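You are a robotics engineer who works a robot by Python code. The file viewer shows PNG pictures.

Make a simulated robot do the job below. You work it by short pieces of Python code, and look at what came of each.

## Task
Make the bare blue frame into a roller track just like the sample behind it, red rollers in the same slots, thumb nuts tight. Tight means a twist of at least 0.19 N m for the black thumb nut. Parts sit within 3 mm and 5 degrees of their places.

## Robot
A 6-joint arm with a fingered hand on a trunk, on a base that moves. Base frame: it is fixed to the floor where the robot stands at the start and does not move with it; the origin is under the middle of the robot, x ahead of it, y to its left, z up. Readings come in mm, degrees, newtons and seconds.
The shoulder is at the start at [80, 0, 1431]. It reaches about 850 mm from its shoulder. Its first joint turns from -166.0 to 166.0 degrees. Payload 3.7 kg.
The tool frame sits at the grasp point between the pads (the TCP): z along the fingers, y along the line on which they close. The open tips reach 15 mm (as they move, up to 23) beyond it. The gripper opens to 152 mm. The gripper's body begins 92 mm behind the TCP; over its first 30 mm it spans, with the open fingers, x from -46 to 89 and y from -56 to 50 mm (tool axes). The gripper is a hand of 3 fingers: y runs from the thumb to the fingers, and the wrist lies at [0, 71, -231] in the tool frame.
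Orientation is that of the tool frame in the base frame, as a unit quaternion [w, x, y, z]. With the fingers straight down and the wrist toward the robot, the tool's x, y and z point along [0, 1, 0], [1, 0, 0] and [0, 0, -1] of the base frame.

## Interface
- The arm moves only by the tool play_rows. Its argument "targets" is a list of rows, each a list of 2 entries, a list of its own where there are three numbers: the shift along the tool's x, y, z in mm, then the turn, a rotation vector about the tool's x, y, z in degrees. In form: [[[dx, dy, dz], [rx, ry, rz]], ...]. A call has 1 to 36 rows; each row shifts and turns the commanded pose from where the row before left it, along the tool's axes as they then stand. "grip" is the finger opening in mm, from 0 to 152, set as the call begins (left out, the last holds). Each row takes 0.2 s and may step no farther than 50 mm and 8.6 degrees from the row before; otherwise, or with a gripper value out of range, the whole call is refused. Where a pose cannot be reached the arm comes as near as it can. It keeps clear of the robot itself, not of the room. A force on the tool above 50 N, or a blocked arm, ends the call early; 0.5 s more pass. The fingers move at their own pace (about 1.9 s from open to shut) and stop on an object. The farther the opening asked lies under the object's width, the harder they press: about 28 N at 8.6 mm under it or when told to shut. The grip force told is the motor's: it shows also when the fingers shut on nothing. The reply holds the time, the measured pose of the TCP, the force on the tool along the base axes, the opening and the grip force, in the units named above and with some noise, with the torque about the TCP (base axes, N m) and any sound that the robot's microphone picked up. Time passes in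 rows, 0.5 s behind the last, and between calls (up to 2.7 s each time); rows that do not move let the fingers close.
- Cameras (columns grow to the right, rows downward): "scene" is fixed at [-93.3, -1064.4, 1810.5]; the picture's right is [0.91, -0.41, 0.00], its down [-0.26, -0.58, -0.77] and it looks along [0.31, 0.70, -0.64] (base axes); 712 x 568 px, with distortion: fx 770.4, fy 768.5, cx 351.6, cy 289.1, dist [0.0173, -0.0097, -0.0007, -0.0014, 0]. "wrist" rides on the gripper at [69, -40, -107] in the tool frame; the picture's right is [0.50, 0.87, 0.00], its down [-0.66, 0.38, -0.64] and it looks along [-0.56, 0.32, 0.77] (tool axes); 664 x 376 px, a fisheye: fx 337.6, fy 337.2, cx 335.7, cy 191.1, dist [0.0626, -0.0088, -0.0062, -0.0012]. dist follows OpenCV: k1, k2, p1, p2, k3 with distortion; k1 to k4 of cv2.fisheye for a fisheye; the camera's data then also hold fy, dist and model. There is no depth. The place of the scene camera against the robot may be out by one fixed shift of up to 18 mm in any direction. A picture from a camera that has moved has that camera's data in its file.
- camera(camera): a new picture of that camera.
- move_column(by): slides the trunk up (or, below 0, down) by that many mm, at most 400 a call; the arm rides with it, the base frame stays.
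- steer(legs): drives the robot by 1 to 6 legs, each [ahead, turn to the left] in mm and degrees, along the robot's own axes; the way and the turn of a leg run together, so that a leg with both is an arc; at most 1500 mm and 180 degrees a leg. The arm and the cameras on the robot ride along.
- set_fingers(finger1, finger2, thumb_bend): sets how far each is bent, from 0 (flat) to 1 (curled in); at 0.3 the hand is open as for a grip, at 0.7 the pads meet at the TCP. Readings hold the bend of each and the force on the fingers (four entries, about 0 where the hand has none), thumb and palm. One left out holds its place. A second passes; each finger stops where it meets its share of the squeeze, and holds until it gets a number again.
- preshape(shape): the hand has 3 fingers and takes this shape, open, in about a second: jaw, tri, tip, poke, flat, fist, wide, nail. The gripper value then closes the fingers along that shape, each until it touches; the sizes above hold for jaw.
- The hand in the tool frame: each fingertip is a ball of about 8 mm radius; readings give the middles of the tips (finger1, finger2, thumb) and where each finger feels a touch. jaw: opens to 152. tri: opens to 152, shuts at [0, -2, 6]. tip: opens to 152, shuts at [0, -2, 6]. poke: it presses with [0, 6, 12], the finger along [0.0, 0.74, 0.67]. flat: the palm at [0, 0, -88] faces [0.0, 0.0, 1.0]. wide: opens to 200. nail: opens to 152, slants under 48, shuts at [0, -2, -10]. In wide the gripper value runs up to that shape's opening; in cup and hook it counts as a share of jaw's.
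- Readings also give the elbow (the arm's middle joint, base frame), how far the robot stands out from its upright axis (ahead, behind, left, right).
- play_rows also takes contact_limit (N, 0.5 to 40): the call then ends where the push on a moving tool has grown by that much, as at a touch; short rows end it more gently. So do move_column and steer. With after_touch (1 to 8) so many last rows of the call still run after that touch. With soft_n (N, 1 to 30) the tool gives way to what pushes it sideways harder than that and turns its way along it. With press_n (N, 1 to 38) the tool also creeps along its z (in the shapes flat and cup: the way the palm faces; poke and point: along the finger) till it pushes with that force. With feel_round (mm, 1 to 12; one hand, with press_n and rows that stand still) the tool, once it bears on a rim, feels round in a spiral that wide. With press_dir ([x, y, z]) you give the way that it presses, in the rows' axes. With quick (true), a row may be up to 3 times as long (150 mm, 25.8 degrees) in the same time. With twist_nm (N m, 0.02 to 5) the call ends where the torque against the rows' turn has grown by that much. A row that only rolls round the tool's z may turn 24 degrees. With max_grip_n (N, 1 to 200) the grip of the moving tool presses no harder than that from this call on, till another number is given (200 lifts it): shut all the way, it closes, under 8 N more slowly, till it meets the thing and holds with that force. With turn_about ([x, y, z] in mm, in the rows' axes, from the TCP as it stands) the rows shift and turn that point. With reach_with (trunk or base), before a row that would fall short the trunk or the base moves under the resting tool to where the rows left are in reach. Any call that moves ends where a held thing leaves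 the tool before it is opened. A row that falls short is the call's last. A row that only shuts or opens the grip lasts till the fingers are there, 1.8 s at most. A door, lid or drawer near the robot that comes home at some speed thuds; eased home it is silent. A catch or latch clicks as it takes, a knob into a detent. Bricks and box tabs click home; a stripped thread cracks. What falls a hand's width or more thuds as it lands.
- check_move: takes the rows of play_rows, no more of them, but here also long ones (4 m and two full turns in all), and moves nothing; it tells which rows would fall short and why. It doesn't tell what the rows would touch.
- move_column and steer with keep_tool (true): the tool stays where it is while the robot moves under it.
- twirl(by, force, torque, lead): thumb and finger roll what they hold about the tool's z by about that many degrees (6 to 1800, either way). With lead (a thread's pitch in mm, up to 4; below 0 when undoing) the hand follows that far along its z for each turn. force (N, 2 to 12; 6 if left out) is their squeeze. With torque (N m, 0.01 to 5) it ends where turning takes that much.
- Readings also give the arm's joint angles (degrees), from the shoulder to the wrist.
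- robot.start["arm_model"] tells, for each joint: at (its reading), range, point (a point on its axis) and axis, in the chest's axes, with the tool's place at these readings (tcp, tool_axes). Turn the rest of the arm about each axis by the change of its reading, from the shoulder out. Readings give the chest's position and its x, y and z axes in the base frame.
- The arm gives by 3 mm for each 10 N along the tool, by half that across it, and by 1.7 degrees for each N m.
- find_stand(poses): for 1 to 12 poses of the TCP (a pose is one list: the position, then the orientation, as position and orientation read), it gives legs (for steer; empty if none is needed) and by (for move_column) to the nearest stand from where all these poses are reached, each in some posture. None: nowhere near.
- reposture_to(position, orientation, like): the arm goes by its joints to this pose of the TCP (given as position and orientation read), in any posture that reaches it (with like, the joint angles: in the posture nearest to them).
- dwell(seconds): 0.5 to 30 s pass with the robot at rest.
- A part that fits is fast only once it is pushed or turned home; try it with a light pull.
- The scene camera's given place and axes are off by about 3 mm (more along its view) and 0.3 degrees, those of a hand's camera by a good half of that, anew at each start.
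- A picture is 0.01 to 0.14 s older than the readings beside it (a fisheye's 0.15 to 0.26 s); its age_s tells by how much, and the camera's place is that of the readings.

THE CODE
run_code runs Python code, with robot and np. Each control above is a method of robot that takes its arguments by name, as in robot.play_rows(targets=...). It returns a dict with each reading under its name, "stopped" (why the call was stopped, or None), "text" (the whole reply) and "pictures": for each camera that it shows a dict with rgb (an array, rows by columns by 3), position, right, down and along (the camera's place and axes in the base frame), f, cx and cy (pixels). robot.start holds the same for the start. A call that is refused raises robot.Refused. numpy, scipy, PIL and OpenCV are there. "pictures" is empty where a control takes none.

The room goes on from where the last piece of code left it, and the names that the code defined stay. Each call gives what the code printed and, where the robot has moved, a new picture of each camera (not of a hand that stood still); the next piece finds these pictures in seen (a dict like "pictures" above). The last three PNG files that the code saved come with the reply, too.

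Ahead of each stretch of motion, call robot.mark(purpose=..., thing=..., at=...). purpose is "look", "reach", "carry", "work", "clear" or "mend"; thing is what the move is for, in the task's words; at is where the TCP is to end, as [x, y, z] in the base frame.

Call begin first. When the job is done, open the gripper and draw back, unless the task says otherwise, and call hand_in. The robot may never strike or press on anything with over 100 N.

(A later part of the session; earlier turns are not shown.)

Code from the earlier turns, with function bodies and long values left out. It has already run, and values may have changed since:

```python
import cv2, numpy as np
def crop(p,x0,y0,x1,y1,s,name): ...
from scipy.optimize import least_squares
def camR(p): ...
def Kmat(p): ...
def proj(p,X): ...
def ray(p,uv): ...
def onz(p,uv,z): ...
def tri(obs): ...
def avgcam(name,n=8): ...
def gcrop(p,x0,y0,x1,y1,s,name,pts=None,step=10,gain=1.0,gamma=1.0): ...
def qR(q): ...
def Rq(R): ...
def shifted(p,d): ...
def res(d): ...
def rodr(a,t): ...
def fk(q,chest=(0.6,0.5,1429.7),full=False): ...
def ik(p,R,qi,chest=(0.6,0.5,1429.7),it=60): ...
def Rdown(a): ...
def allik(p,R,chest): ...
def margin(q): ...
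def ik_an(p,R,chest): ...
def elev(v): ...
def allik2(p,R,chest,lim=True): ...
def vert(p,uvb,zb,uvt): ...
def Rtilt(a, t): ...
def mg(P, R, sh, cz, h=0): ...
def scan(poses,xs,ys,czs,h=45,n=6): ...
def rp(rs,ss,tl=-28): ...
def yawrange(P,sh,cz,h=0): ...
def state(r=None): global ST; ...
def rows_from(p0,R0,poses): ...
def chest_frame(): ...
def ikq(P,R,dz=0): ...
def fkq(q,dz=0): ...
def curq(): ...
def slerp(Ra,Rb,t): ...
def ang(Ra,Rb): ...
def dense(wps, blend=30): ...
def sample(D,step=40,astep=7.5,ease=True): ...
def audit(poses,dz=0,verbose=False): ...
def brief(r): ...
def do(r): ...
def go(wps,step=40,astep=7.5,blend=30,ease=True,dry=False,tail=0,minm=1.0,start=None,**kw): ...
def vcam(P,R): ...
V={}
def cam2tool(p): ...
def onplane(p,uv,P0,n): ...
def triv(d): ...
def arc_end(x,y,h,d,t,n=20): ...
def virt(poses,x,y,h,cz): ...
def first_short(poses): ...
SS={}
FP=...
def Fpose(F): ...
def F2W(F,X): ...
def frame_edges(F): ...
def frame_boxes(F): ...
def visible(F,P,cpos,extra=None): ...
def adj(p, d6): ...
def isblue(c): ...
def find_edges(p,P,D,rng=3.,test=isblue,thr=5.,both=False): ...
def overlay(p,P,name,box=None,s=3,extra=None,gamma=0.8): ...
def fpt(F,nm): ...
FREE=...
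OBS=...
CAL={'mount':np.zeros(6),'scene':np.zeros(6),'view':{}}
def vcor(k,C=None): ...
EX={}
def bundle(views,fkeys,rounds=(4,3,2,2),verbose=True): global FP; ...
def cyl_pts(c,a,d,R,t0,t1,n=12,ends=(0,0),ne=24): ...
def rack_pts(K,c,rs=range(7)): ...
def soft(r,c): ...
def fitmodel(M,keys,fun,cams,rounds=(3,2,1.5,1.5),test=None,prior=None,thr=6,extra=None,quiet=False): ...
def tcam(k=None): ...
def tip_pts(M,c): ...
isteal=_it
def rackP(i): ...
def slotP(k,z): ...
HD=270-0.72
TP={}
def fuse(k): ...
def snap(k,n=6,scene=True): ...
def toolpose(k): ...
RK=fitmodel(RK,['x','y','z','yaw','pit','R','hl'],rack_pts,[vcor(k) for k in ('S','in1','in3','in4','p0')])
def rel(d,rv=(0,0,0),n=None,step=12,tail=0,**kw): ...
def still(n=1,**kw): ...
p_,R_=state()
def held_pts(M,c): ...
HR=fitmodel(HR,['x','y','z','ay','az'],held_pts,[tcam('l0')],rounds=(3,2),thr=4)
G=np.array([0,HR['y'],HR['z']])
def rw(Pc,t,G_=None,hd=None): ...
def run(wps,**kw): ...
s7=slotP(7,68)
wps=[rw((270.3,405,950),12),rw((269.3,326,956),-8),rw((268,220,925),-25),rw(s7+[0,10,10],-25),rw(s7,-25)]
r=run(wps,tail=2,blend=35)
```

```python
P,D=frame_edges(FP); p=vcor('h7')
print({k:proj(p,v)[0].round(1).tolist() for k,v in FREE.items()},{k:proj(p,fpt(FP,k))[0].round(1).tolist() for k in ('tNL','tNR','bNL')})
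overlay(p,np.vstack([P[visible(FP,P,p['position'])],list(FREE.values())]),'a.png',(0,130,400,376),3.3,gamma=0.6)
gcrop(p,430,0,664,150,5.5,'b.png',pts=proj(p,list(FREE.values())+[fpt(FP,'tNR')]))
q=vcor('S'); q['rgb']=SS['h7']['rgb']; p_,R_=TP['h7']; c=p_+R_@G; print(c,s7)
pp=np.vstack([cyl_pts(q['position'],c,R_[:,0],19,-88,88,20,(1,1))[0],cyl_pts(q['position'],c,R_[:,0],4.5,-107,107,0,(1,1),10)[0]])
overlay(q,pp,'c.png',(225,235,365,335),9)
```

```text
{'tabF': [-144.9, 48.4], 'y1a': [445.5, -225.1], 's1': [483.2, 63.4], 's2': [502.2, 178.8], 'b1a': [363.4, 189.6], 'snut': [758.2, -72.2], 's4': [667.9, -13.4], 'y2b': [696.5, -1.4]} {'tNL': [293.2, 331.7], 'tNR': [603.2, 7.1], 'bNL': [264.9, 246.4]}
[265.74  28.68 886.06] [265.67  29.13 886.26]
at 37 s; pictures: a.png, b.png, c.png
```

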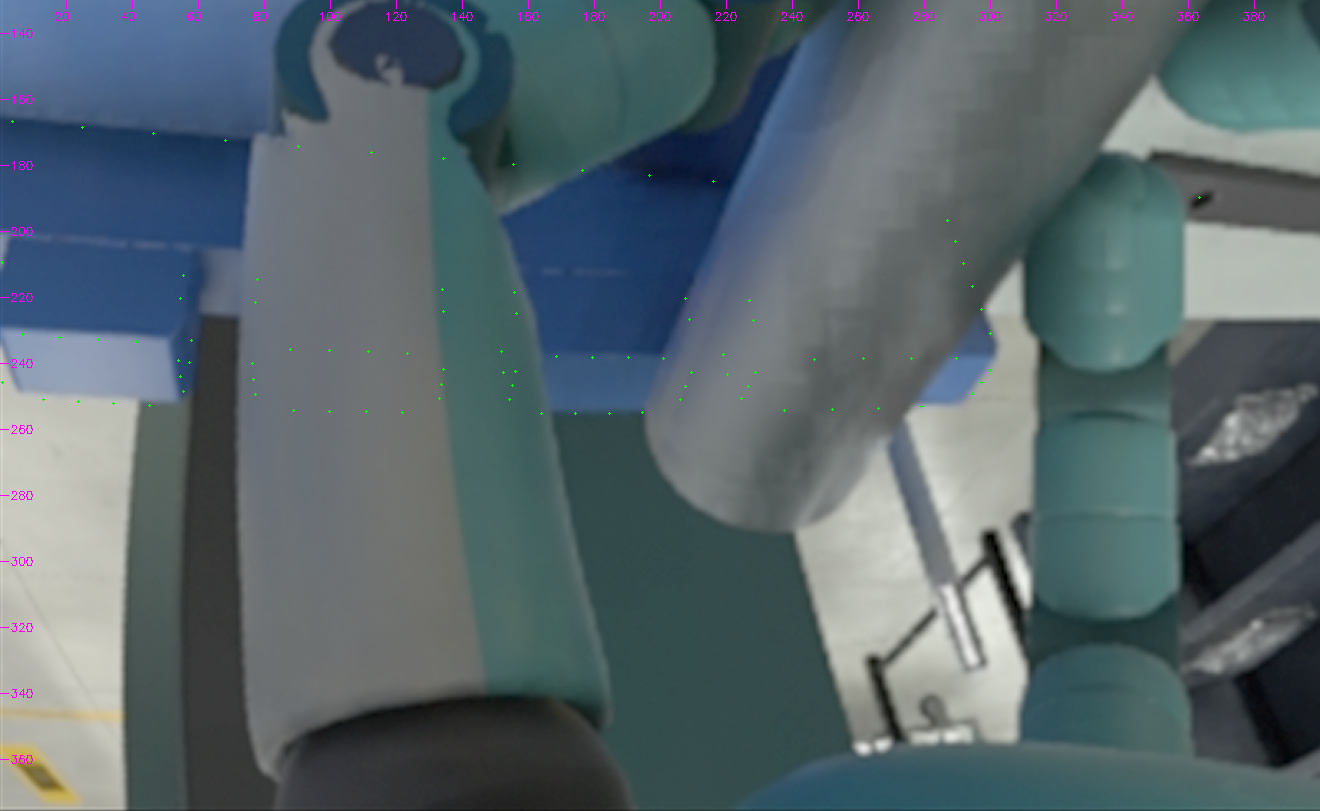

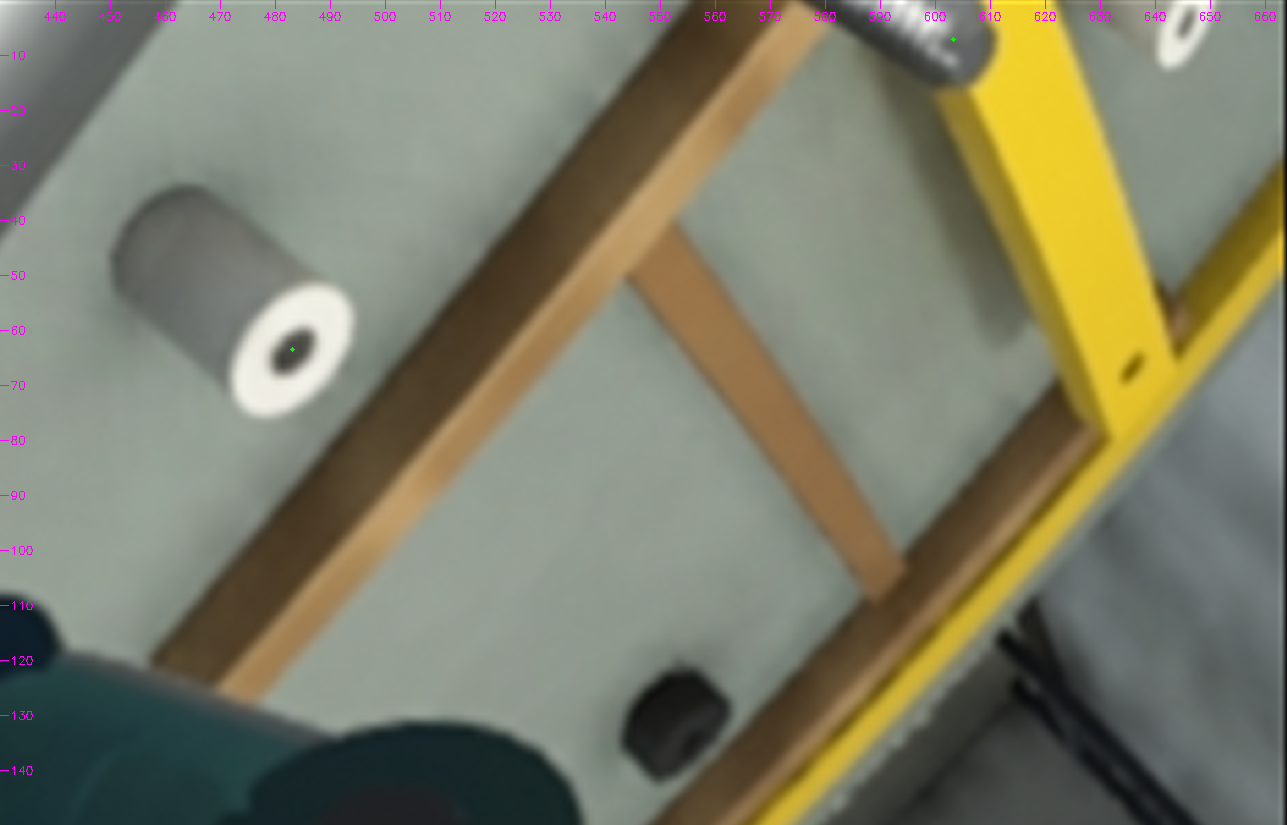

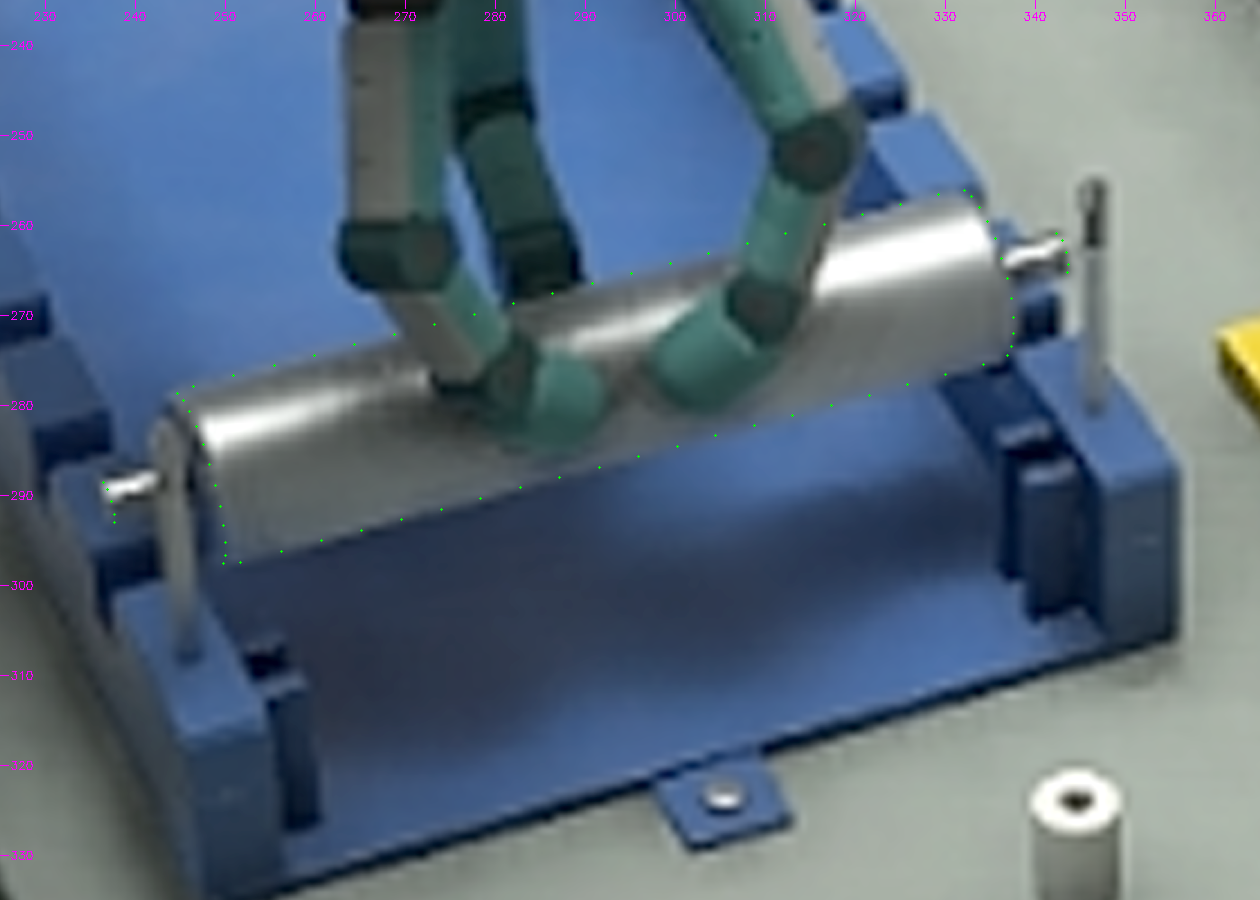

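```python
OBS['h7']={'tNL':(294.5,331.6),'tNR':(603.3,7.6),'s1':(483.3,63.9),'b1a':(363.8,190.3),'y1b':(635.8,66.9),'s3':(646,3)}
FREE['y1b']=[432,-295,850];FREE['s3']=[471,-240,843]; OBS['S'].update({'y1b':(450,375.8),'s3':(454.3,351.1)})
BV=['S','st','in1','in3','in4','p0','h7']
bundle(BV,[k for k in FP if k not in ('zs',)],rounds=(2.5,2))
def wrel(dw,**kw): return rel(state()[1].T@np.array(dw,float),**kw)
p_,R_=toolpose('h7'); c=p_+R_@G; tgt=slotP(7,34); print(c,tgt)
d=tgt-c; d[2]-=2
r=wrel(d,contact_limit=4); print(state()[0]+state()[1]@G)
```

```text
S edges 381 med 0.12 view None {'bFL': [0.2, 0.9]}
st edges 40 med 0.21 view [ 0.43  0.27 -0.02 -0.04  0.02  0.02] {'s2': [0.9, 0.0]}
in1 edges 301 med 0.20 view [ 6.42 -1.69  0.03 -0.15  1.68 -0.8 ] {'cFRo': [0.2, -0.9], 'cFRit': [-1.2, 1.7], 'tNR': [0.7, 0.9]}
in3 edges 273 med 0.21 view [0.32 0.13 0.58 0.02 0.03 0.01] {}
in4 edges 273 med 0.21 view [-0.14 -0.64 -0.01  0.03  0.04 -0.04] {'cFRo': [-0.1, -1.0], 'bFR': [-1.0, -0.5], 'bNR': [-1.0, -1.0]}
p0 edges 48 med 0.17 view [-0.41  0.54 -0.1  -0.07 -0.05  0.04] {}
h7 edges 28 med 0.21 view [-0.05  0.11 -0.11  0.05 -0.03 -0.03] {}
{'cx': (267.0, 0.78), 'cy': (160.33, 0.74), 'yaw': (-0.71, 0.08), 'z0': (817.76, 1.24), 'Wi': (92.59, 0.19), 'Wo': (110.65, 0.22), 'Lh': (189.72, 0.42), 'H': (50.15, 0.43), 'tf': (6.36, 0.47), 'pit': (44.08, 0.1), 'v0': (0.2, 0.2), 'ws': (12.51, 0.35), 'wc': (12.21, 0.29), 'us': (101.74, 0.28), 'vs': (164.78, 0.37), 'Hs': (110.53, 0.53)}
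mount [ 0.97  2.52  2.16 -0.05  0.07 -0.01] [0.61 0.79 0.86 0.07 0.08 0.08] scene [-9.92  4.42 -2.3   0.04  0.21  0.14]
{'tabF': [269.5, 362.9, 823.6], 'y1a': [432.0, 30.5, 831.8], 's1': [322.8, -94.5, 843.2], 's2': [234.6, -264.6, 842.3], 'b1a': [180.6, -101.3, 825.6], 'snut': [494.5, -8.6, 977.9], 's4': [513.1, -262.3, 843.2], 'y2b': [602.4, -415.8, 830.2], 'y1b': [427.6, -300.4, 854.6], 's3': [472.7, -240.6, 842.8]}
[265.75  28.86 886.09] [265.37  28.34 851.76]
t 39.5 stop stopped in row 4: the force on the tool changed by as much as was asked; the commanded pose now lies on the row's line, as far along as the tool got | p [265.6, 16.1, 868.6] hd -90.86 z [-0.009, -0.425, -0.905] | F [0.4, 0.3, -1.0] M [0.0, 0.04, -0.01] | w 48.0 gf 25.7 [17.4, 17.3, 0.0, 0.0, 34.8, 0.0] | cz 1466.5
[265.74  27.51 856.24]
at 40 s; pictures: scene, wrist
```

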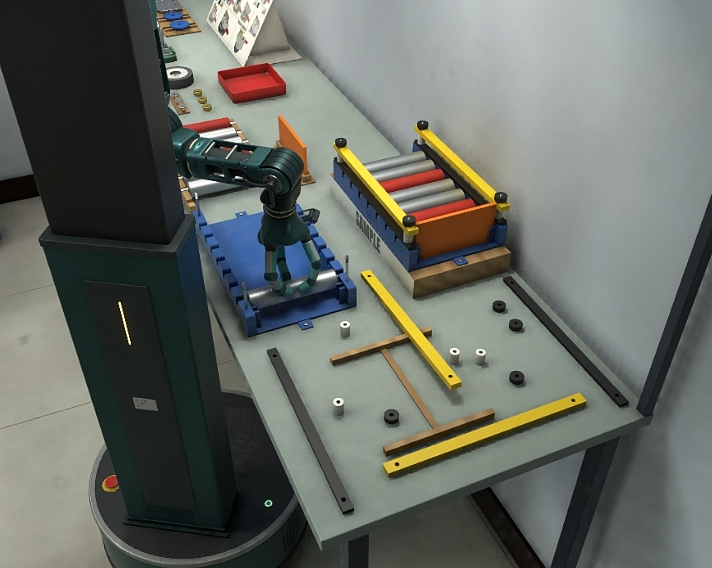

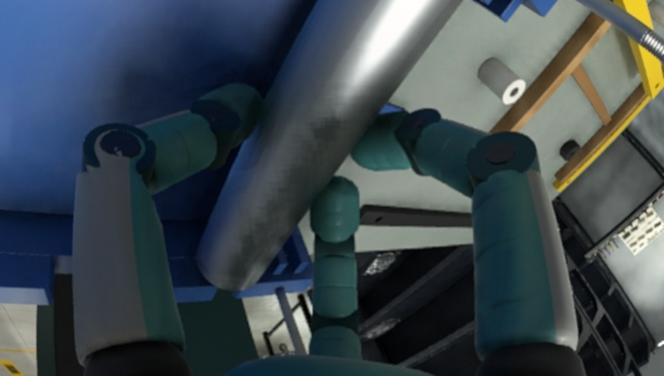

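```python
RK['R']=19.
RK=fitmodel(RK,['x','y','z','yaw','pit','hl'],rack_pts,[vcor(k) for k in ('S','in1','in3','in4','p0')])
def release_rows(dy=-6):
    p,R=state(); ps=[(p,R),(p+R@[0,dy/2,-1],R),(p+R@[0,dy,-3],R)]
    return ps
def run_after(pre,wps,step=40,astep=7.5,blend=30,tail=0,dry=False,**kw):
    p,R=state(); poses=list(pre)+sample(dense([pre[-1]]+list(wps),blend),step,astep)
    rows=rows_from(p,R,poses)+[[[0,0,0],[0,0,0]]]*tail; a=audit(poses,verbose=dry); t=robot.check_move(targets=rows)['text']; print(len(rows),a,t.split('\n')[0])
    if dry: return
    assert t.startswith('every')
    return do(robot.play_rows(targets=rows,**kw))
GP=np.array([0,-9.3,9.])
Pg,Rg=rw(rackP(6),-15,GP); pre=Pg-Rg[:,2]*45; print(Pg,pre)
rl=release_rows(); p_,R_=rl[-1]
wps=[(p_-R_[:,2]*42,R_),(np.array([268,200,925.]),Rtilt(HD,-22)),(pre+[0,0,90],Rg)]
robot.mark(purpose='clear',thing='grey roller',at=wps[0][0].tolist())
run_after(rl,wps,dry=True)
```

```text
n 357 med 0.53; n 80 med 0.63; n 196 med 0.53; n 190 med 0.54; n 96 med 0.50;
{'x': (270.3, 0.07), 'y': (424.27, 0.06), 'z': (842.93, 0.1), 'yaw': (-0.58, 0.02), 'pit': (54.35, 0.03), 'hl': (87.65, 0.06)}
[273.54 743.7  854.03] [273.68 755.35 897.5 ]
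[266.  16. 869.] tilt 25 [ 105.   -6.  100.   10. -105.   44.]
[266.  19. 868.] tilt 25 [ 105.   -6.  101.   10. -105.   45.]
[266.  23. 869.] tilt 25 [ 104.   -7.  101.   10. -105.   45.]
[266.  28. 881.] tilt 25 [ 103.   -8.  104.   11. -107.   47.]
[266.  44. 902.] tilt 25 [ 101.   -9.  111.   12. -111.   50.]
[267.  82. 912.] tilt 24 [  94.  -13.  116.   13. -112.   58.]
[267. 122. 916.] tilt 24 [  86.  -16.  120.   15. -111.   67.]
[268. 161. 921.] tilt 23 [  76.  -19.  123.   17. -109.   77.]
[268. 201. 925.] tilt 22 [  65.  -20.  125.   19. -106.   88.]
[268. 241. 930.] tilt 21 [  53.  -20.  126.   19. -103.  100.]
[269. 280. 934.] tilt 21 [  41.  -19.  126.   18. -101.  111.]
[269. 320. 938.] tilt 20 [ 30. -16. 125.  17. -99. 121.]
[270. 359. 943.] tilt 20 [ 22. -12. 123.  16. -98. 130.]
[270. 399. 947.] tilt 19 [ 14.  -8. 120.  15. -97. 137.]
[270. 439. 952.] tilt 19 [  9.  -4. 116.  14. -96. 143.]
[271. 478. 956.] tilt 18 [  4.   1. 112.  13. -95. 147.]
[271. 518. 961.] tilt 18 [ -0.   7. 106.  12. -94. 150.]
[272. 557. 965.] tilt 17 [ -3.  12. 100.  11. -92. 153.]
[272. 597. 970.] tilt 17 [ -6.  18.  93.  10. -90. 155.]
[272. 637. 974.] tilt 16 [ -8.  24.  84.   9. -86. 157.]
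[273. 676. 979.] tilt 16 [-10.  30.  75.   9. -82. 158.]
[273. 716. 983.] tilt 15 [-12.  37.  62.   9. -77. 159.]
[274. 742. 986.] tilt 15 [-13.  43.  52.   9. -72. 159.]
[274. 755. 987.] tilt 15 [-13.  46.  46.   9. -68. 159.]
24 (3.1, 12.1, 1123) every row is in reach
at 40 s; pictures: scene, wrist
```

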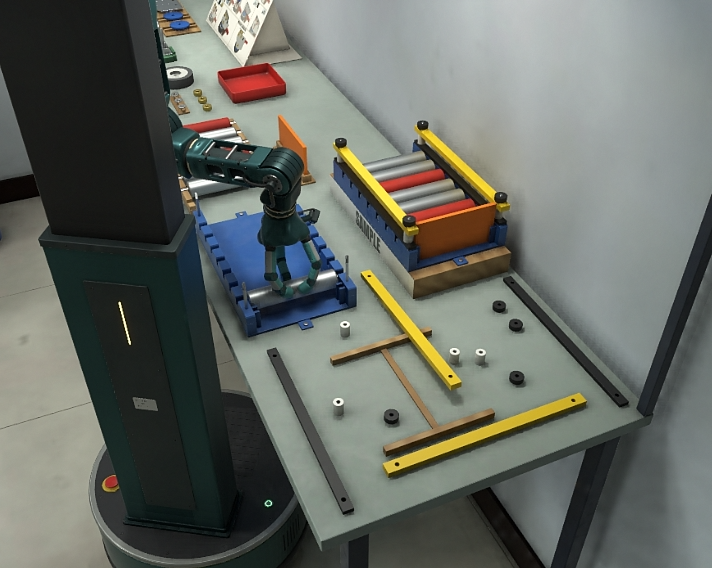

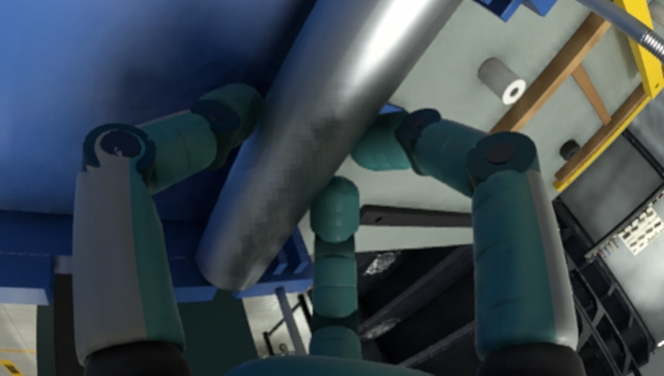

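```python
r=run_after(rl,wps[:1],step=25,grip=62); print(r['fingertips'])
robot.mark(purpose='reach',thing='red roller',at=Pg.tolist())
r=run(wps[1:],step=45,blend=60)
r=do(robot.move_column(by=-90)); r=do(robot.dwell(seconds=0.5))
snap('p6'); print(pre,r['fingertips'])
def rack_check(k,i,rs):
    K=fitmodel(RK,['x','y','z'],lambda M,c:rack_pts(M,c,rs),[vcor(k)],rounds=(5,3,2),prior={'x':1.5,'y':3,'z':1.5})
    p_,R_=toolpose(k); c=rackP(i)+[K[a]-RK[a] for a in 'xyz']; print('roller in tool',R_.T@(c-p_),'model',R_.T@(rackP(i)-p_))
    overlay(vcor(k),rack_pts(K,vcor(k)['position'],rs)[0],'a.png',(0,0,664,376),2,extra=K['_ed'][0][1]); return R_.T@(c-p_)
ct=rack_check('p6',6,(6,5,4,3))
```

```text
7 (2.7, 3.5, 1123) every row is in reach
t 42.0 stop None | p [265.6, 41.6, 907.8] hd -90.97 z [-0.009, -0.425, -0.905] | F [-0.3, 0.2, 0.1] M [-0.01, 0.02, 0.04] | w 61.4 gf 0.1 [0.0, 0.0, 0.1, 0.0, 0.0, 0.1] | cz 1466.5
[[35.1, 20.3, 7.4], [-34.8, 19.3, 6.3], [-1.1, -39.1, 6.7]]
rows 18 audit (2.6, 13.4, 1124)
t 46.2 stop None | p [271.0, 754.7, 988.6] hd -90.47 z [-0.003, -0.258, -0.966] | F [0.2, 0.0, 0.1] M [0.01, -0.01, 0.01] | w 61.3 gf 0.1 [0.0, 0.1, 0.0, 0.1, 0.0, 0.0] | cz 1466.5
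t 47.9 stop None | p [270.9, 755.0, 898.5] hd -90.47 z [-0.003, -0.256, -0.967] | F [0.3, 0.1, -0.5] M [-0.02, 0.01, -0.01] | w 61.3 gf 0.0 [0.0, 0.1, 0.0, 0.0, 0.1, 0.1] | cz 1375.6
t 48.4 stop None | p [270.9, 755.1, 898.1] hd -90.47 z [-0.003, -0.258, -0.966] | F [-0.6, 0.5, -0.3] M [0.01, 0.0, 0.01] | w 61.3 gf 0.0 [0.0, 0.0, 0.0, 0.0, 0.1, 0.0] | cz 1375.6
p6 cam-read [-0.89  0.66 -0.61] [0.01 0.07 0.03]
[273.68 755.35 897.5 ] [[33.8, 19.9, 7.2], [-33.7, 20.7, 6.2], [-1.1, -39.1, 6.7]]
 n 156 med 0.51;
{'x': (270.71, 0.08), 'y': (421.8, 0.12), 'z': (844.73, 0.12)}
roller in tool [ 3.65 -6.42 53.21] model [ 3.22 -9.27 54.31]
at 48 s; pictures: scene, wrist, a.png
```

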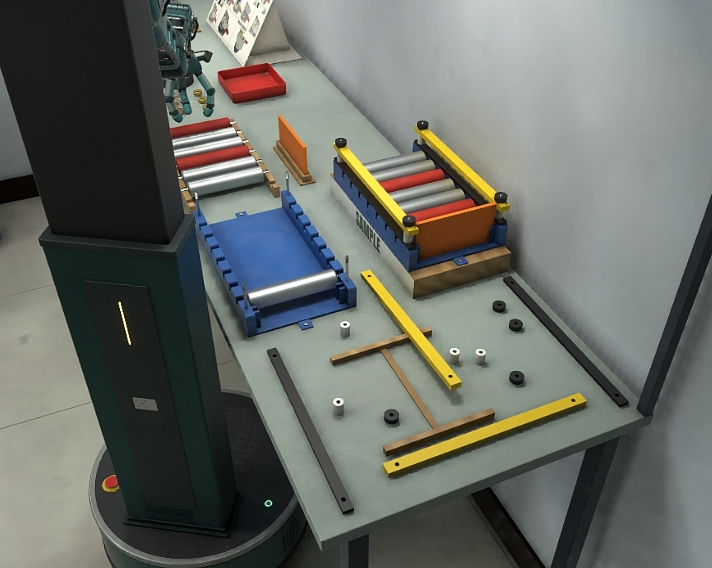

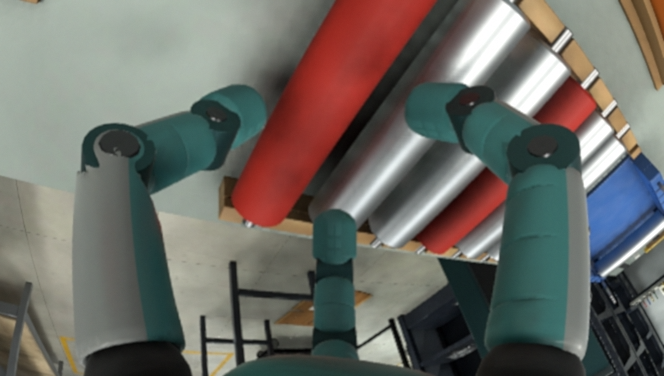

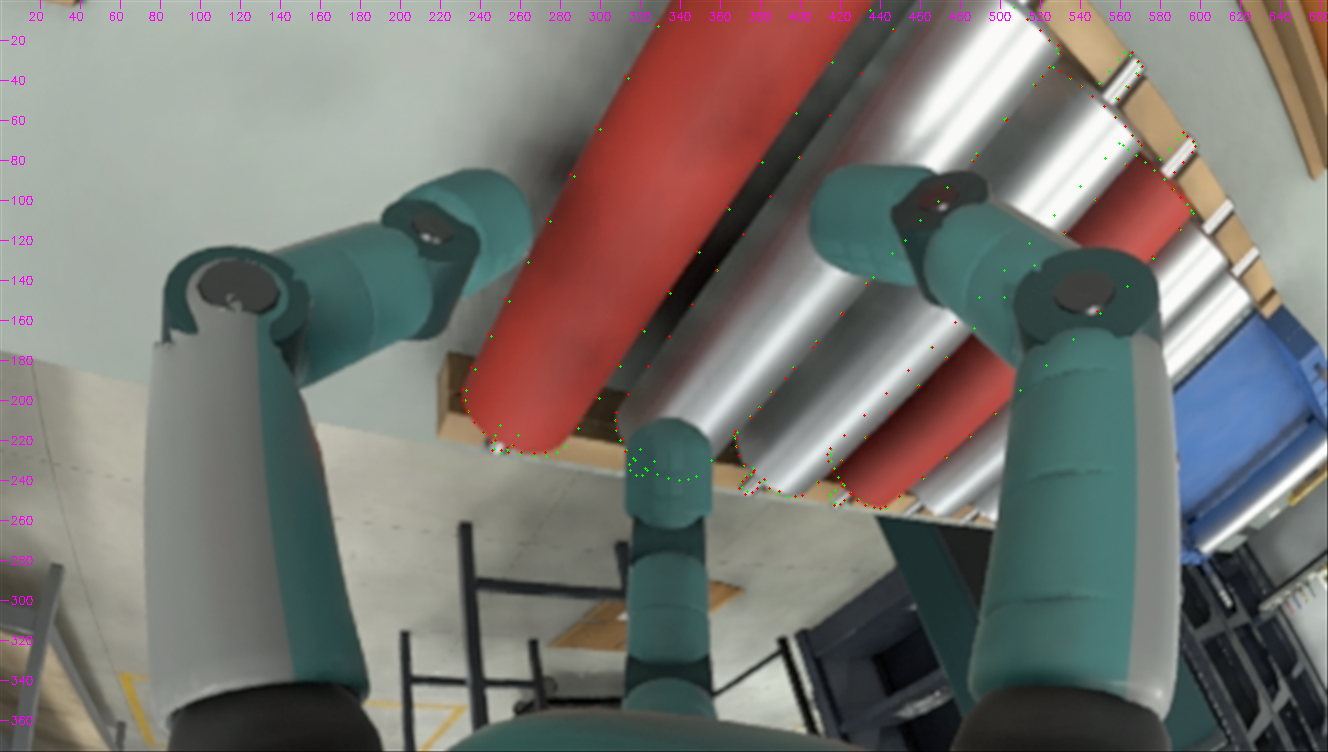

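```python
def approach(ct,g,lim=6):
    d=np.array(ct)-g; n=4
    rows=[[[d[0]*w,d[1]*w,d[2]/n],[0,0,0]] for w in (0.6,0.4,0,0)]
    return do(robot.play_rows(targets=rows,contact_limit=lim))
r=approach(ct,GP)
if r['stopped'] is None:
    r=still(4,grip=40,max_grip_n=14); print(r['fingertips'],r.get('touch'),r.get('mean force'))
```

```text
t 50.6 stop None | p [274.1, 740.8, 854.4] hd -90.60 z [-0.005, -0.258, -0.966] | F [0.1, 0.2, 0.2] M [0.01, 0.02, -0.03] | w 61.3 gf 0.0 [0.0, 0.1, 0.1, 0.0, 0.0, 0.0] | cz 1375.6
t 52.0 stop None | p [274.2, 739.6, 855.5] hd -90.47 z [-0.003, -0.258, -0.966] | F [0.0, -1.0, -0.2] M [-0.02, 0.01, 0.01] | w 50.2 gf 14.0 [7.6, 7.3, 0.0, 0.0, 14.8, 0.0] | cz 1375.6
[[23.9, 12.9, 3.6], [-23.6, 12.9, 4.0], [-0.3, -34.8, 5.8]] [[22.6, 7.0, 4.0], [-22.2, 6.3, 4.3], [-0.3, -30.2, 6.7]] [0.19, -0.1, 0.16]
at 52 s; pictures: scene, wrist
```

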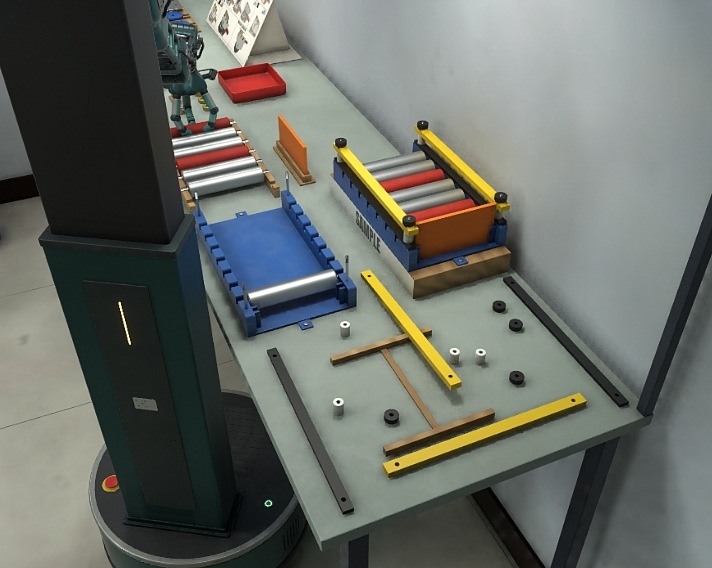

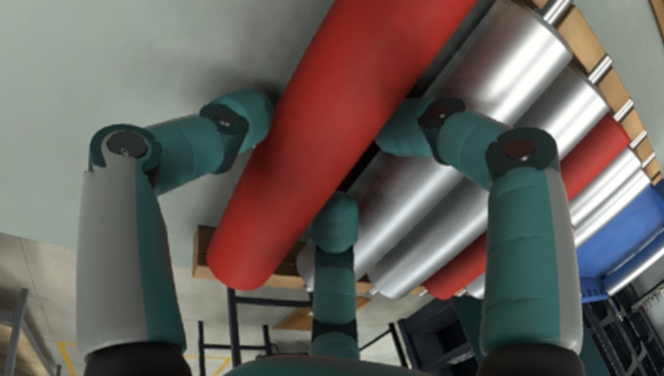

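```python
robot.mark(purpose='carry',thing='red roller',at=slotP(6,50).tolist())
r=do(robot.move_column(by=90)); print(r['fingertips'],r.get('touch'))
snap('l6')
def held(k,init=None):
    H=dict(x=0.,y=-11.7,z=8.,ay=0.,az=0.,R=19.,hl=87.6); H.update(init or {})
    H=fitmodel(H,['x','y','z','ay','az'],held_pts,[tcam(k)],rounds=(8,5,3,2),thr=4,prior={'x':2,'ay':1,'az':1})
    overlay(tcam(k),held_pts(H,tcam()['position'])[0],'b.png',(150,0,520,320),2.5,extra=H['_ed'][0][1]); return H
HR=held('l6')
```

```text
t 53.7 stop None | p [275.4, 740.4, 944.5] hd -90.47 z [-0.003, -0.258, -0.966] | F [-0.3, 0.1, -1.8] M [0.01, -0.01, -0.01] | w 49.9 gf 13.7 [7.4, 7.0, 0.0, 0.0, 15.0, 0.0] | cz 1465.5
[[23.9, 12.9, 3.6], [-23.6, 12.9, 4.0], [-0.1, -36.2, 5.7]] [[23.6, 7.3, 3.5], [-22.9, 6.7, 4.2], [0.2, -30.5, 5.7]]
l6 cam-read [-1.69  1.81 -1.  ] [-0.05  0.05 -0.02]
 n 65 med 0.13;
{'x': (0.15, 0.61), 'y': (-10.67, 0.06), 'z': (8.06, 0.19), 'ay': (0.01, 0.07), 'az': (-0.14, 0.22)}
at 54 s; pictures: scene, wrist, b.png
```

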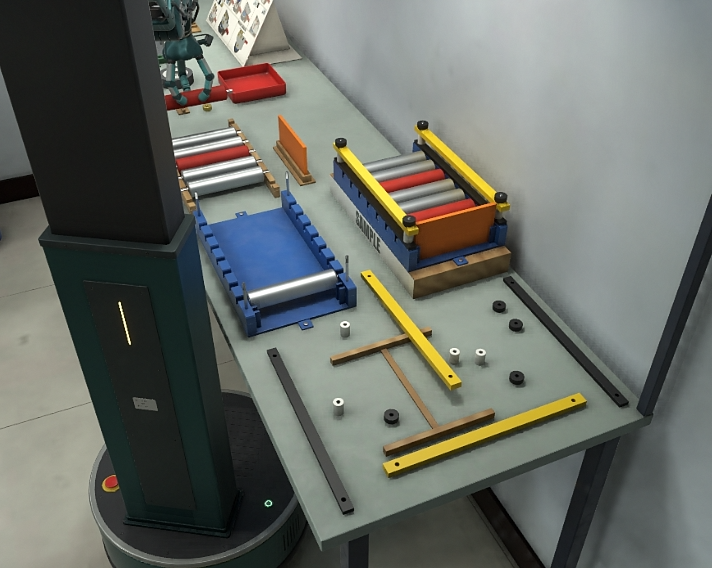

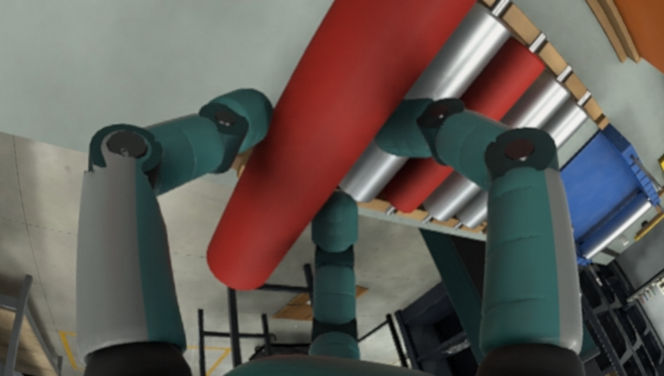

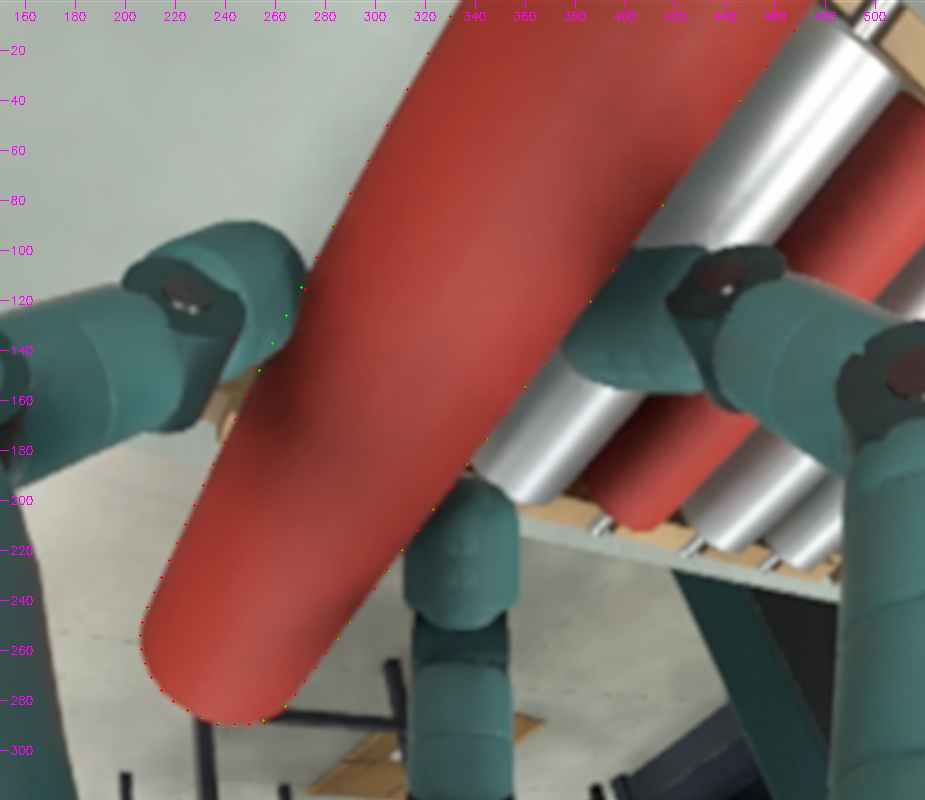

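```python
def locate(k,rounds=(4,2.5,2),pts=None,sig=(.6,.1),show=None):
    d=np.zeros(6); P,D=frame_edges(FP); sg=np.array([sig[0]]*3+[sig[1]]*3)
    for rng in rounds:
        p=adj(V[k],CAL['mount']+d); m=visible(FP,P,p['position'],EX.get(k)); ok,uv,n,gm,ca,cb=find_edges(p,P,D,rng,thr=4); ok&=m&~(isteal(ca)|isteal(cb))
        def res(d):
            p=adj(V[k],CAL['mount']+d); r=[d/sg,soft(((proj(p,P[ok])-uv[ok])*n[ok]).sum(1),0.5)/0.8]
            if pts: r.append(soft((proj(p,[FREE[a] if a in FREE else fpt(FP,a) for a in pts])-np.array(list(pts.values()))).ravel()/0.5,2))
            return np.concatenate(r)
        d=least_squares(res,d).x
    CAL['view'][k]=d; p=vcor(k); print(k,'edges',ok.sum(),'med %.2f'%np.median(np.abs(((proj(p,P[ok])-uv[ok])*n[ok]).sum(1))),'view',d)
    if show: overlay(p,P[m],show,(0,0,664,376),2,extra=uv[ok],gamma=0.6)
def carry_roller(k,t0):
    s=slotP(k,68); c=state()[0]+state()[1]@G; x=lambda y: slotP(4,0)[0]+(y-160)*0.0125
    w=[]
    if c[2]<900: w.append(rw(c+[0,-4,55],t0))
    w+=[rw((x(385),385,952),-15),rw((x(300),300,952),-20)] if k>1 else [rw((x(385),385,952),-15),rw((x(305),305,950),-20)]
    if k>=5: w.append(rw((x(190),190,915),-33))
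    w+=[rw(s+[0,3,14],-35),rw(s,-37)]
    return w
G=np.array([HR['x'],HR['y'],HR['z']])
r=run(carry_roller(6,-15),tail=2,blend=30,step=45); snap('h6'); locate('h6',show='a.png'); HR=held('h6')
p_,R_=toolpose('h6'); G=np.array([HR['x'],HR['y'],HR['z']]); print(p_+R_@G,slotP(6,68))
```

```text
rows 18 audit (8.5, 14.1, 1122)
t 57.7 stop None | p [264.4, 68.9, 898.7] hd -90.54 z [-0.003, -0.598, -0.802] | F [1.5, -0.1, -1.7] M [0.02, 0.03, -0.01] | w 49.0 gf 14.0 [7.4, 7.2, 0.0, 0.0, 15.8, 0.1] | cz 1465.5
h6 cam-read [-0.69  0.59  0.66] [-0.07 -0.14  0.04]
h6 edges 24 med 0.27 view [-0.18  0.19 -0.   -0.   -0.01 -0.02]
 n 62 med 0.20;
{'x': (1.48, 0.66), 'y': (-11.35, 0.06), 'z': (8.67, 0.21), 'ay': (0.34, 0.08), 'az': (0.46, 0.25)}
[265.36  73.26 885.33] [265.91  72.33 885.76]
at 58 s; pictures: scene, wrist, a.png, b.png
```

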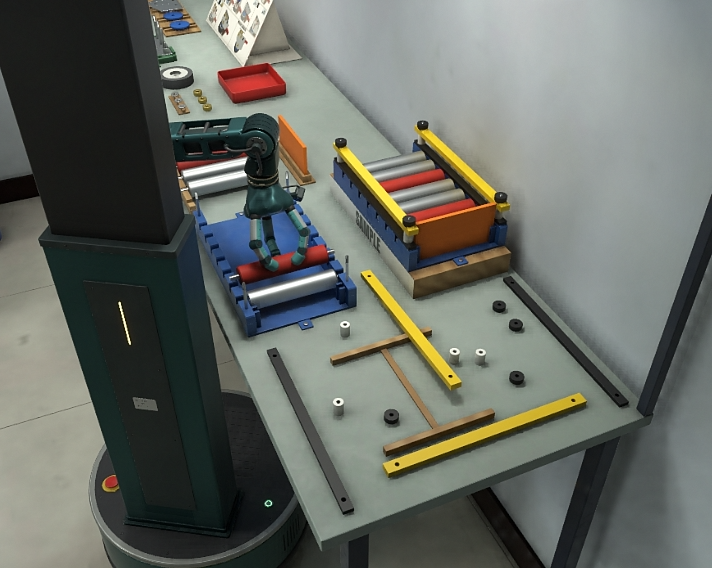

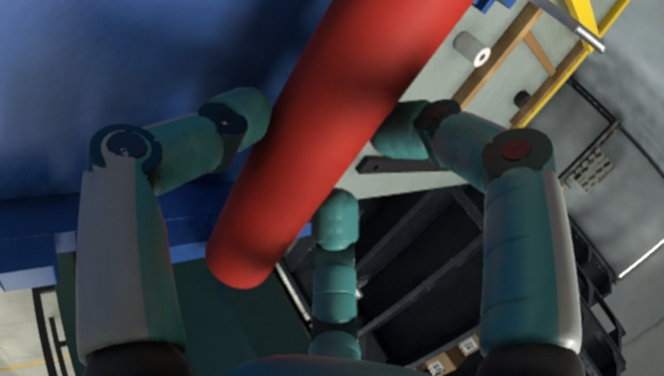

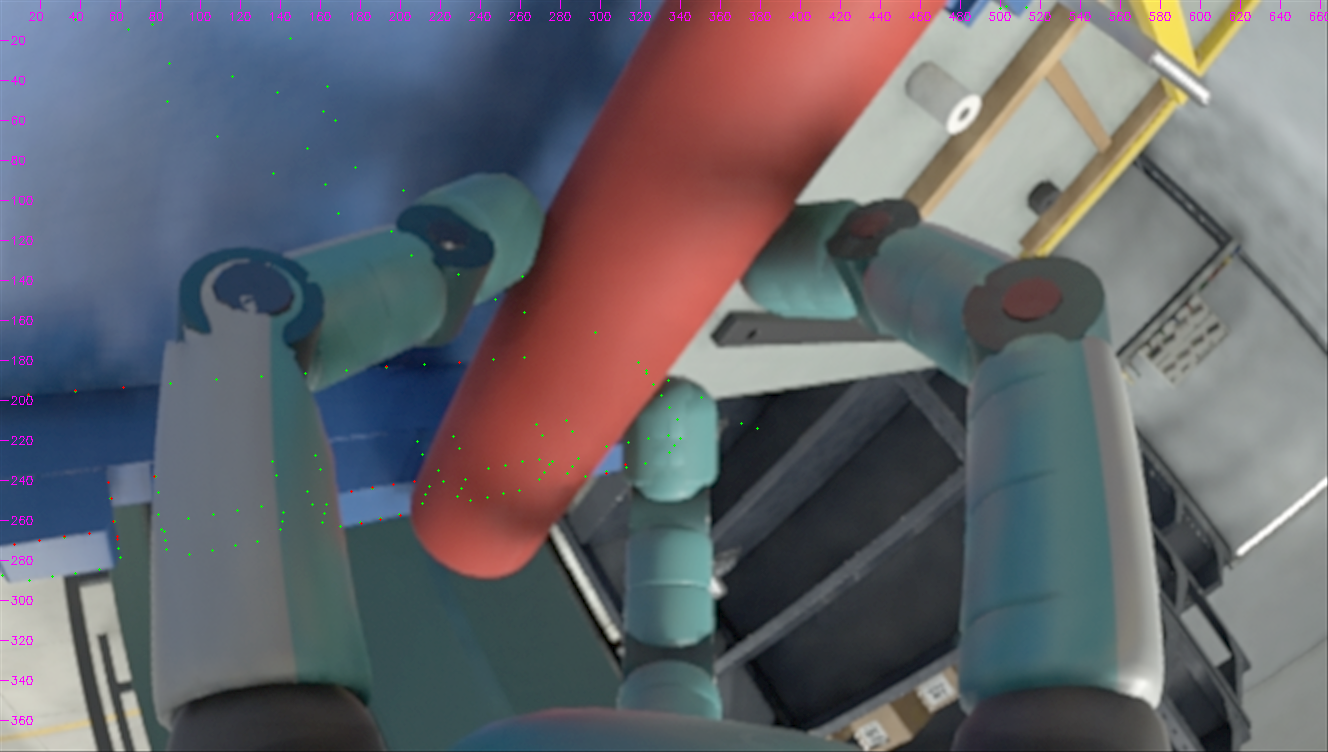

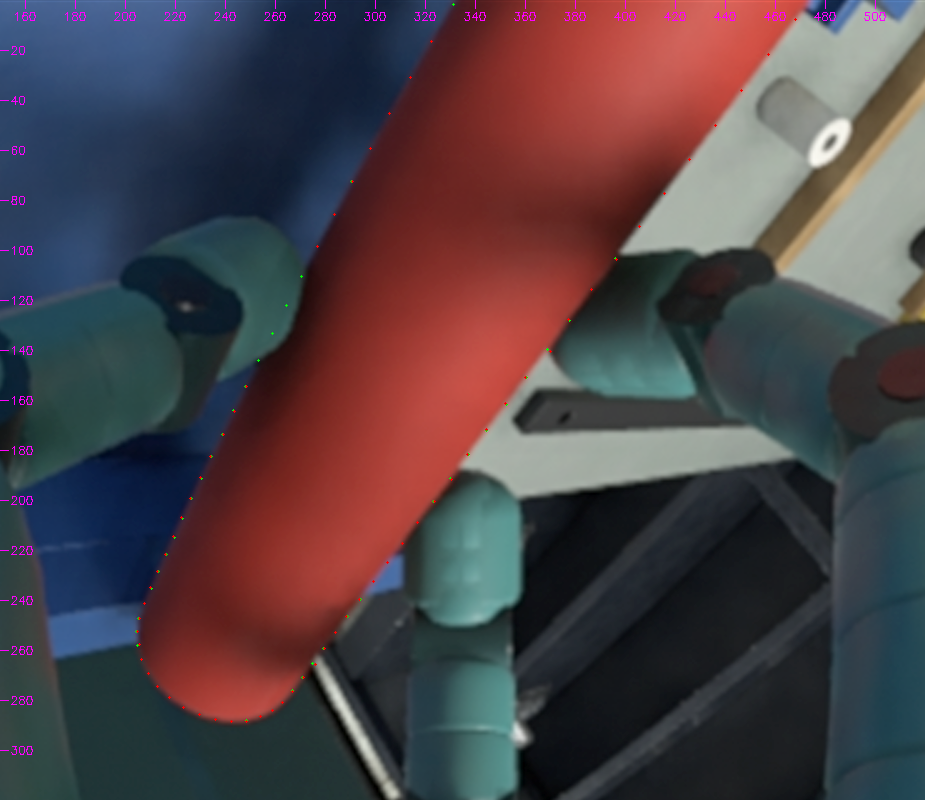

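```python
def seat(k,key):
    p_,R_=toolpose(key); c=p_+R_@G; d=slotP(k,34.5)-c; z0=state()[0][2]
    Rr=state()[1]; rows=[[(Rr.T@np.array([d[0]*w,d[1]*w,d[2]/4])).tolist(),[0,0,0]] for w in (1,0,0,0)]
    r=do(robot.play_rows(targets=rows,contact_limit=3)); zc=c[2]+state()[0][2]-z0; print('axle z',zc); return zc
def let_go(name):
    rl=release_rows(dy=float(G[1]+9.5)-1); p_,R_=rl[-1]; w=(p_-R_[:,2]*42,R_)
    robot.mark(purpose='clear',thing=name,at=w[0].tolist()); return run_after(rl,[w],step=25,grip=62)
zc=seat(6,'h6')
if zc<858.5: let_go('red roller')
RK.update(pit=54.,y=424.0,z=844.)
Pg,Rg=rw(rackP(5),-13,GP); pre=Pg-Rg[:,2]*45
wps=[(np.array([268,230,925.]),Rtilt(HD,-27)),(pre+[0,-25,18],Rg),(pre,Rg)]
print(robot.check_move(targets=go(wps+[(Pg,Rg)],dry=True))['text'],ikq(Pg,Rg),ikq(pre,Rg))
```

```text
t 59.8 stop stopped in row 4: the force on the tool changed by as much as was asked; the commanded pose now lies on the row's line, as far along as the tool got | p [265.3, 67.7, 871.0] hd -90.58 z [-0.005, -0.599, -0.8] | F [0.5, -0.1, -0.9] M [-0.01, 0.06, 0.04] | w 49.2 gf 14.1 [8.1, 8.2, 0.1, 0.1, 16.2, 0.1] | cz 1465.5
axle z 857.6290803078898
7 (16.1, 3.0, 1128) every row is in reach
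t 62.2 stop None | p [265.8, 96.4, 903.8] hd -90.54 z [-0.003, -0.599, -0.8] | F [-0.2, 0.3, 0.0] M [0.03, 0.0, 0.02] | w 61.8 gf 0.1 [0.0, 0.1, 0.0, 0.0, 0.1, 0.0] | cz 1465.5
rows 19 audit (13.1, 15.7, 1123)
every row is in reach
fingertips at the last pose, as now bent (base frame): [[310.0, 666.0, 853.0], [241.0, 667.0, 853.0], [275.0, 725.0, 840.0]] [ -9.72  33.57  40.6   13.2  -49.73 151.05] [-10.19  32.19  53.17  11.31 -60.57 154.49]
at 62 s; pictures: scene, wrist
```

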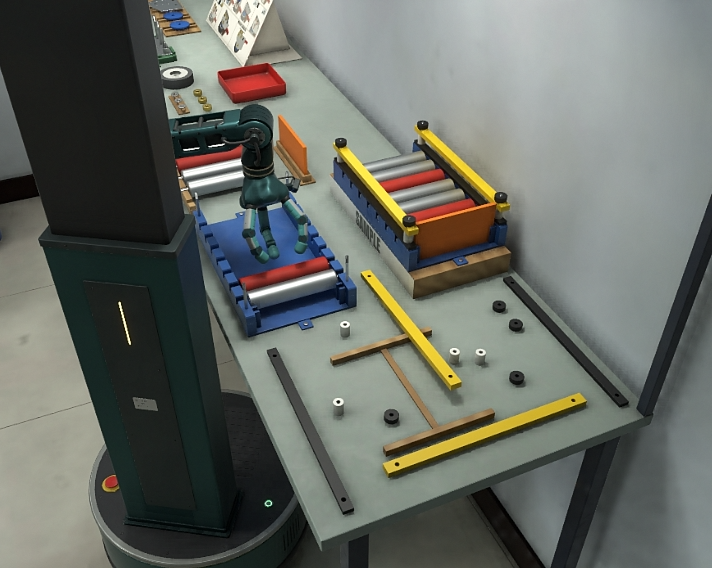

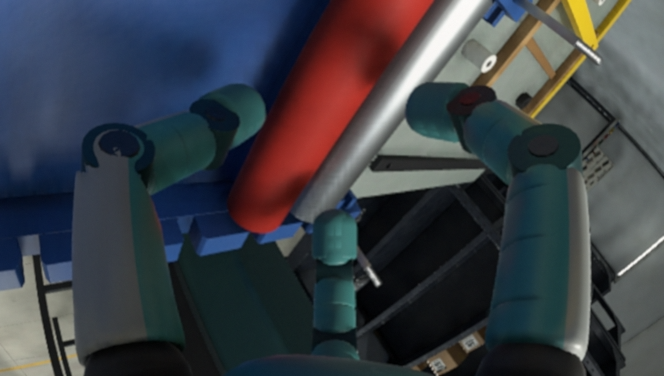

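```python
def pick_roller(i,name,t=-15,gx=0.):
    global GPi
    GPi=GP+[gx,0,0]; Pg,Rg=rw(rackP(i),t,GPi); pre=Pg-Rg[:,2]*45; p0=state()[0]
    robot.mark(purpose='reach',thing=name,at=Pg.tolist())
    wps=[(np.array([pre[0]-1,min(p0[1]+110,400),922.]),Rtilt(HD,-27)),(pre+[0,-25,18],Rg),(pre,Rg)]
    run(wps,step=45,blend=40,tail=2); snap('p%d'%i); ct=rack_check('p%d'%i,i,tuple(range(i,max(0,i-3),-1)))
    assert np.abs(ct[:2]-GPi[:2]).max()<5 and abs(ct[2]-54)<4
    r=approach(ct,GPi); assert r['stopped'] is None
    r=still(4,grip=40,max_grip_n=14); print(r['fingertips'],r.get('touch')); assert 46<r['gripper_width']<54 and r['finger_force']>10
def bring(k,name,t=-15):
    global G,HR
    G=np.array([GPi[0],-11,8.3]); robot.mark(purpose='carry',thing=name,at=slotP(k,50).tolist())
    run(carry_roller(k,t),tail=2,blend=30,step=45); key='h%d'%k; snap(key); locate(key); HR=held(key,{'x':GPi[0]})
    p_,R_=toolpose(key); G=np.array([HR['x'],HR['y'],HR['z']]); print('held',p_+R_@G,'slot',slotP(k,68)); return p_+R_@G-slotP(k,68)
pick_roller(5,'grey roller',-14)
e=bring(5,'grey roller',-14)
```

```text
rows 16 audit (12.4, 11.4, 1123)
t 66.1 stop None | p [274.2, 698.3, 898.5] hd -90.91 z [-0.002, -0.25, -0.968] | F [-0.3, 0.6, 0.2] M [-0.01, 0.01, 0.02] | w 61.8 gf 0.1 [0.0, 0.0, 0.1, 0.0, 0.1, 0.1] | cz 1465.5
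p5 cam-read [-0.74  0.93 -0.38] [ 0.13  0.01 -0.09]
 n 116 med 0.53;
{'x': (270.84, 0.09), 'y': (422.6, 0.09), 'z': (843.45, 0.13)}
roller in tool [-0.25 -7.66 54.67] model [-0.81 -8.87 53.79]
t 68.3 stop None | p [272.2, 685.3, 854.0] hd -90.68 z [-0.002, -0.248, -0.969] | F [-0.2, 0.5, -0.3] M [-0.03, 0.02, 0.03] | w 61.4 gf 0.0 [1.0, 0.1, 0.0, 0.0, 0.0, 0.1] | cz 1465.2
t 70.0 stop None | p [273.7, 685.4, 853.5] hd -90.68 z [-0.002, -0.248, -0.969] | F [-0.6, 0.4, 0.4] M [-0.02, -0.04, 0.02] | w 49.5 gf 14.1 [8.0, 8.0, 0.1, 0.0, 16.0, 0.0] | cz 1465.2
[[21.9, 12.2, 4.0], [-22.7, 13.1, 4.0], [-1.0, -36.2, 6.0]] [[21.8, 7.0, 3.7], [-22.9, 6.9, 3.8], [-0.7, -30.5, 6.6]]
rows 17 audit (8.4, 16.5, 1122)
t 74.3 stop None | p [264.1, 112.0, 897.9] hd -91.05 z [-0.009, -0.598, -0.802] | F [0.2, 0.2, -2.7] M [-0.05, 0.01, 0.04] | w 49.0 gf 14.4 [7.7, 7.7, 0.0, 0.0, 16.5, 0.1] | cz 1464.8
h5 cam-read [-0.27  1.1  -0.95] [-0.01  0.01 -0.02]
h5 edges 45 med 0.26 view [-0.54 -0.91  1.06  0.08 -0.04  0.  ]
 n 38 med 0.15;
{'x': (1.4, 0.81), 'y': (-11.05, 0.08), 'z': (7.3, 0.26), 'ay': (-0.1, 0.09), 'az': (-0.04, 0.28)}
held [265.31 116.63 883.4 ] slot [266.46 116.33 885.76]
at 74 s; pictures: scene, wrist, a.png, b.png
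```

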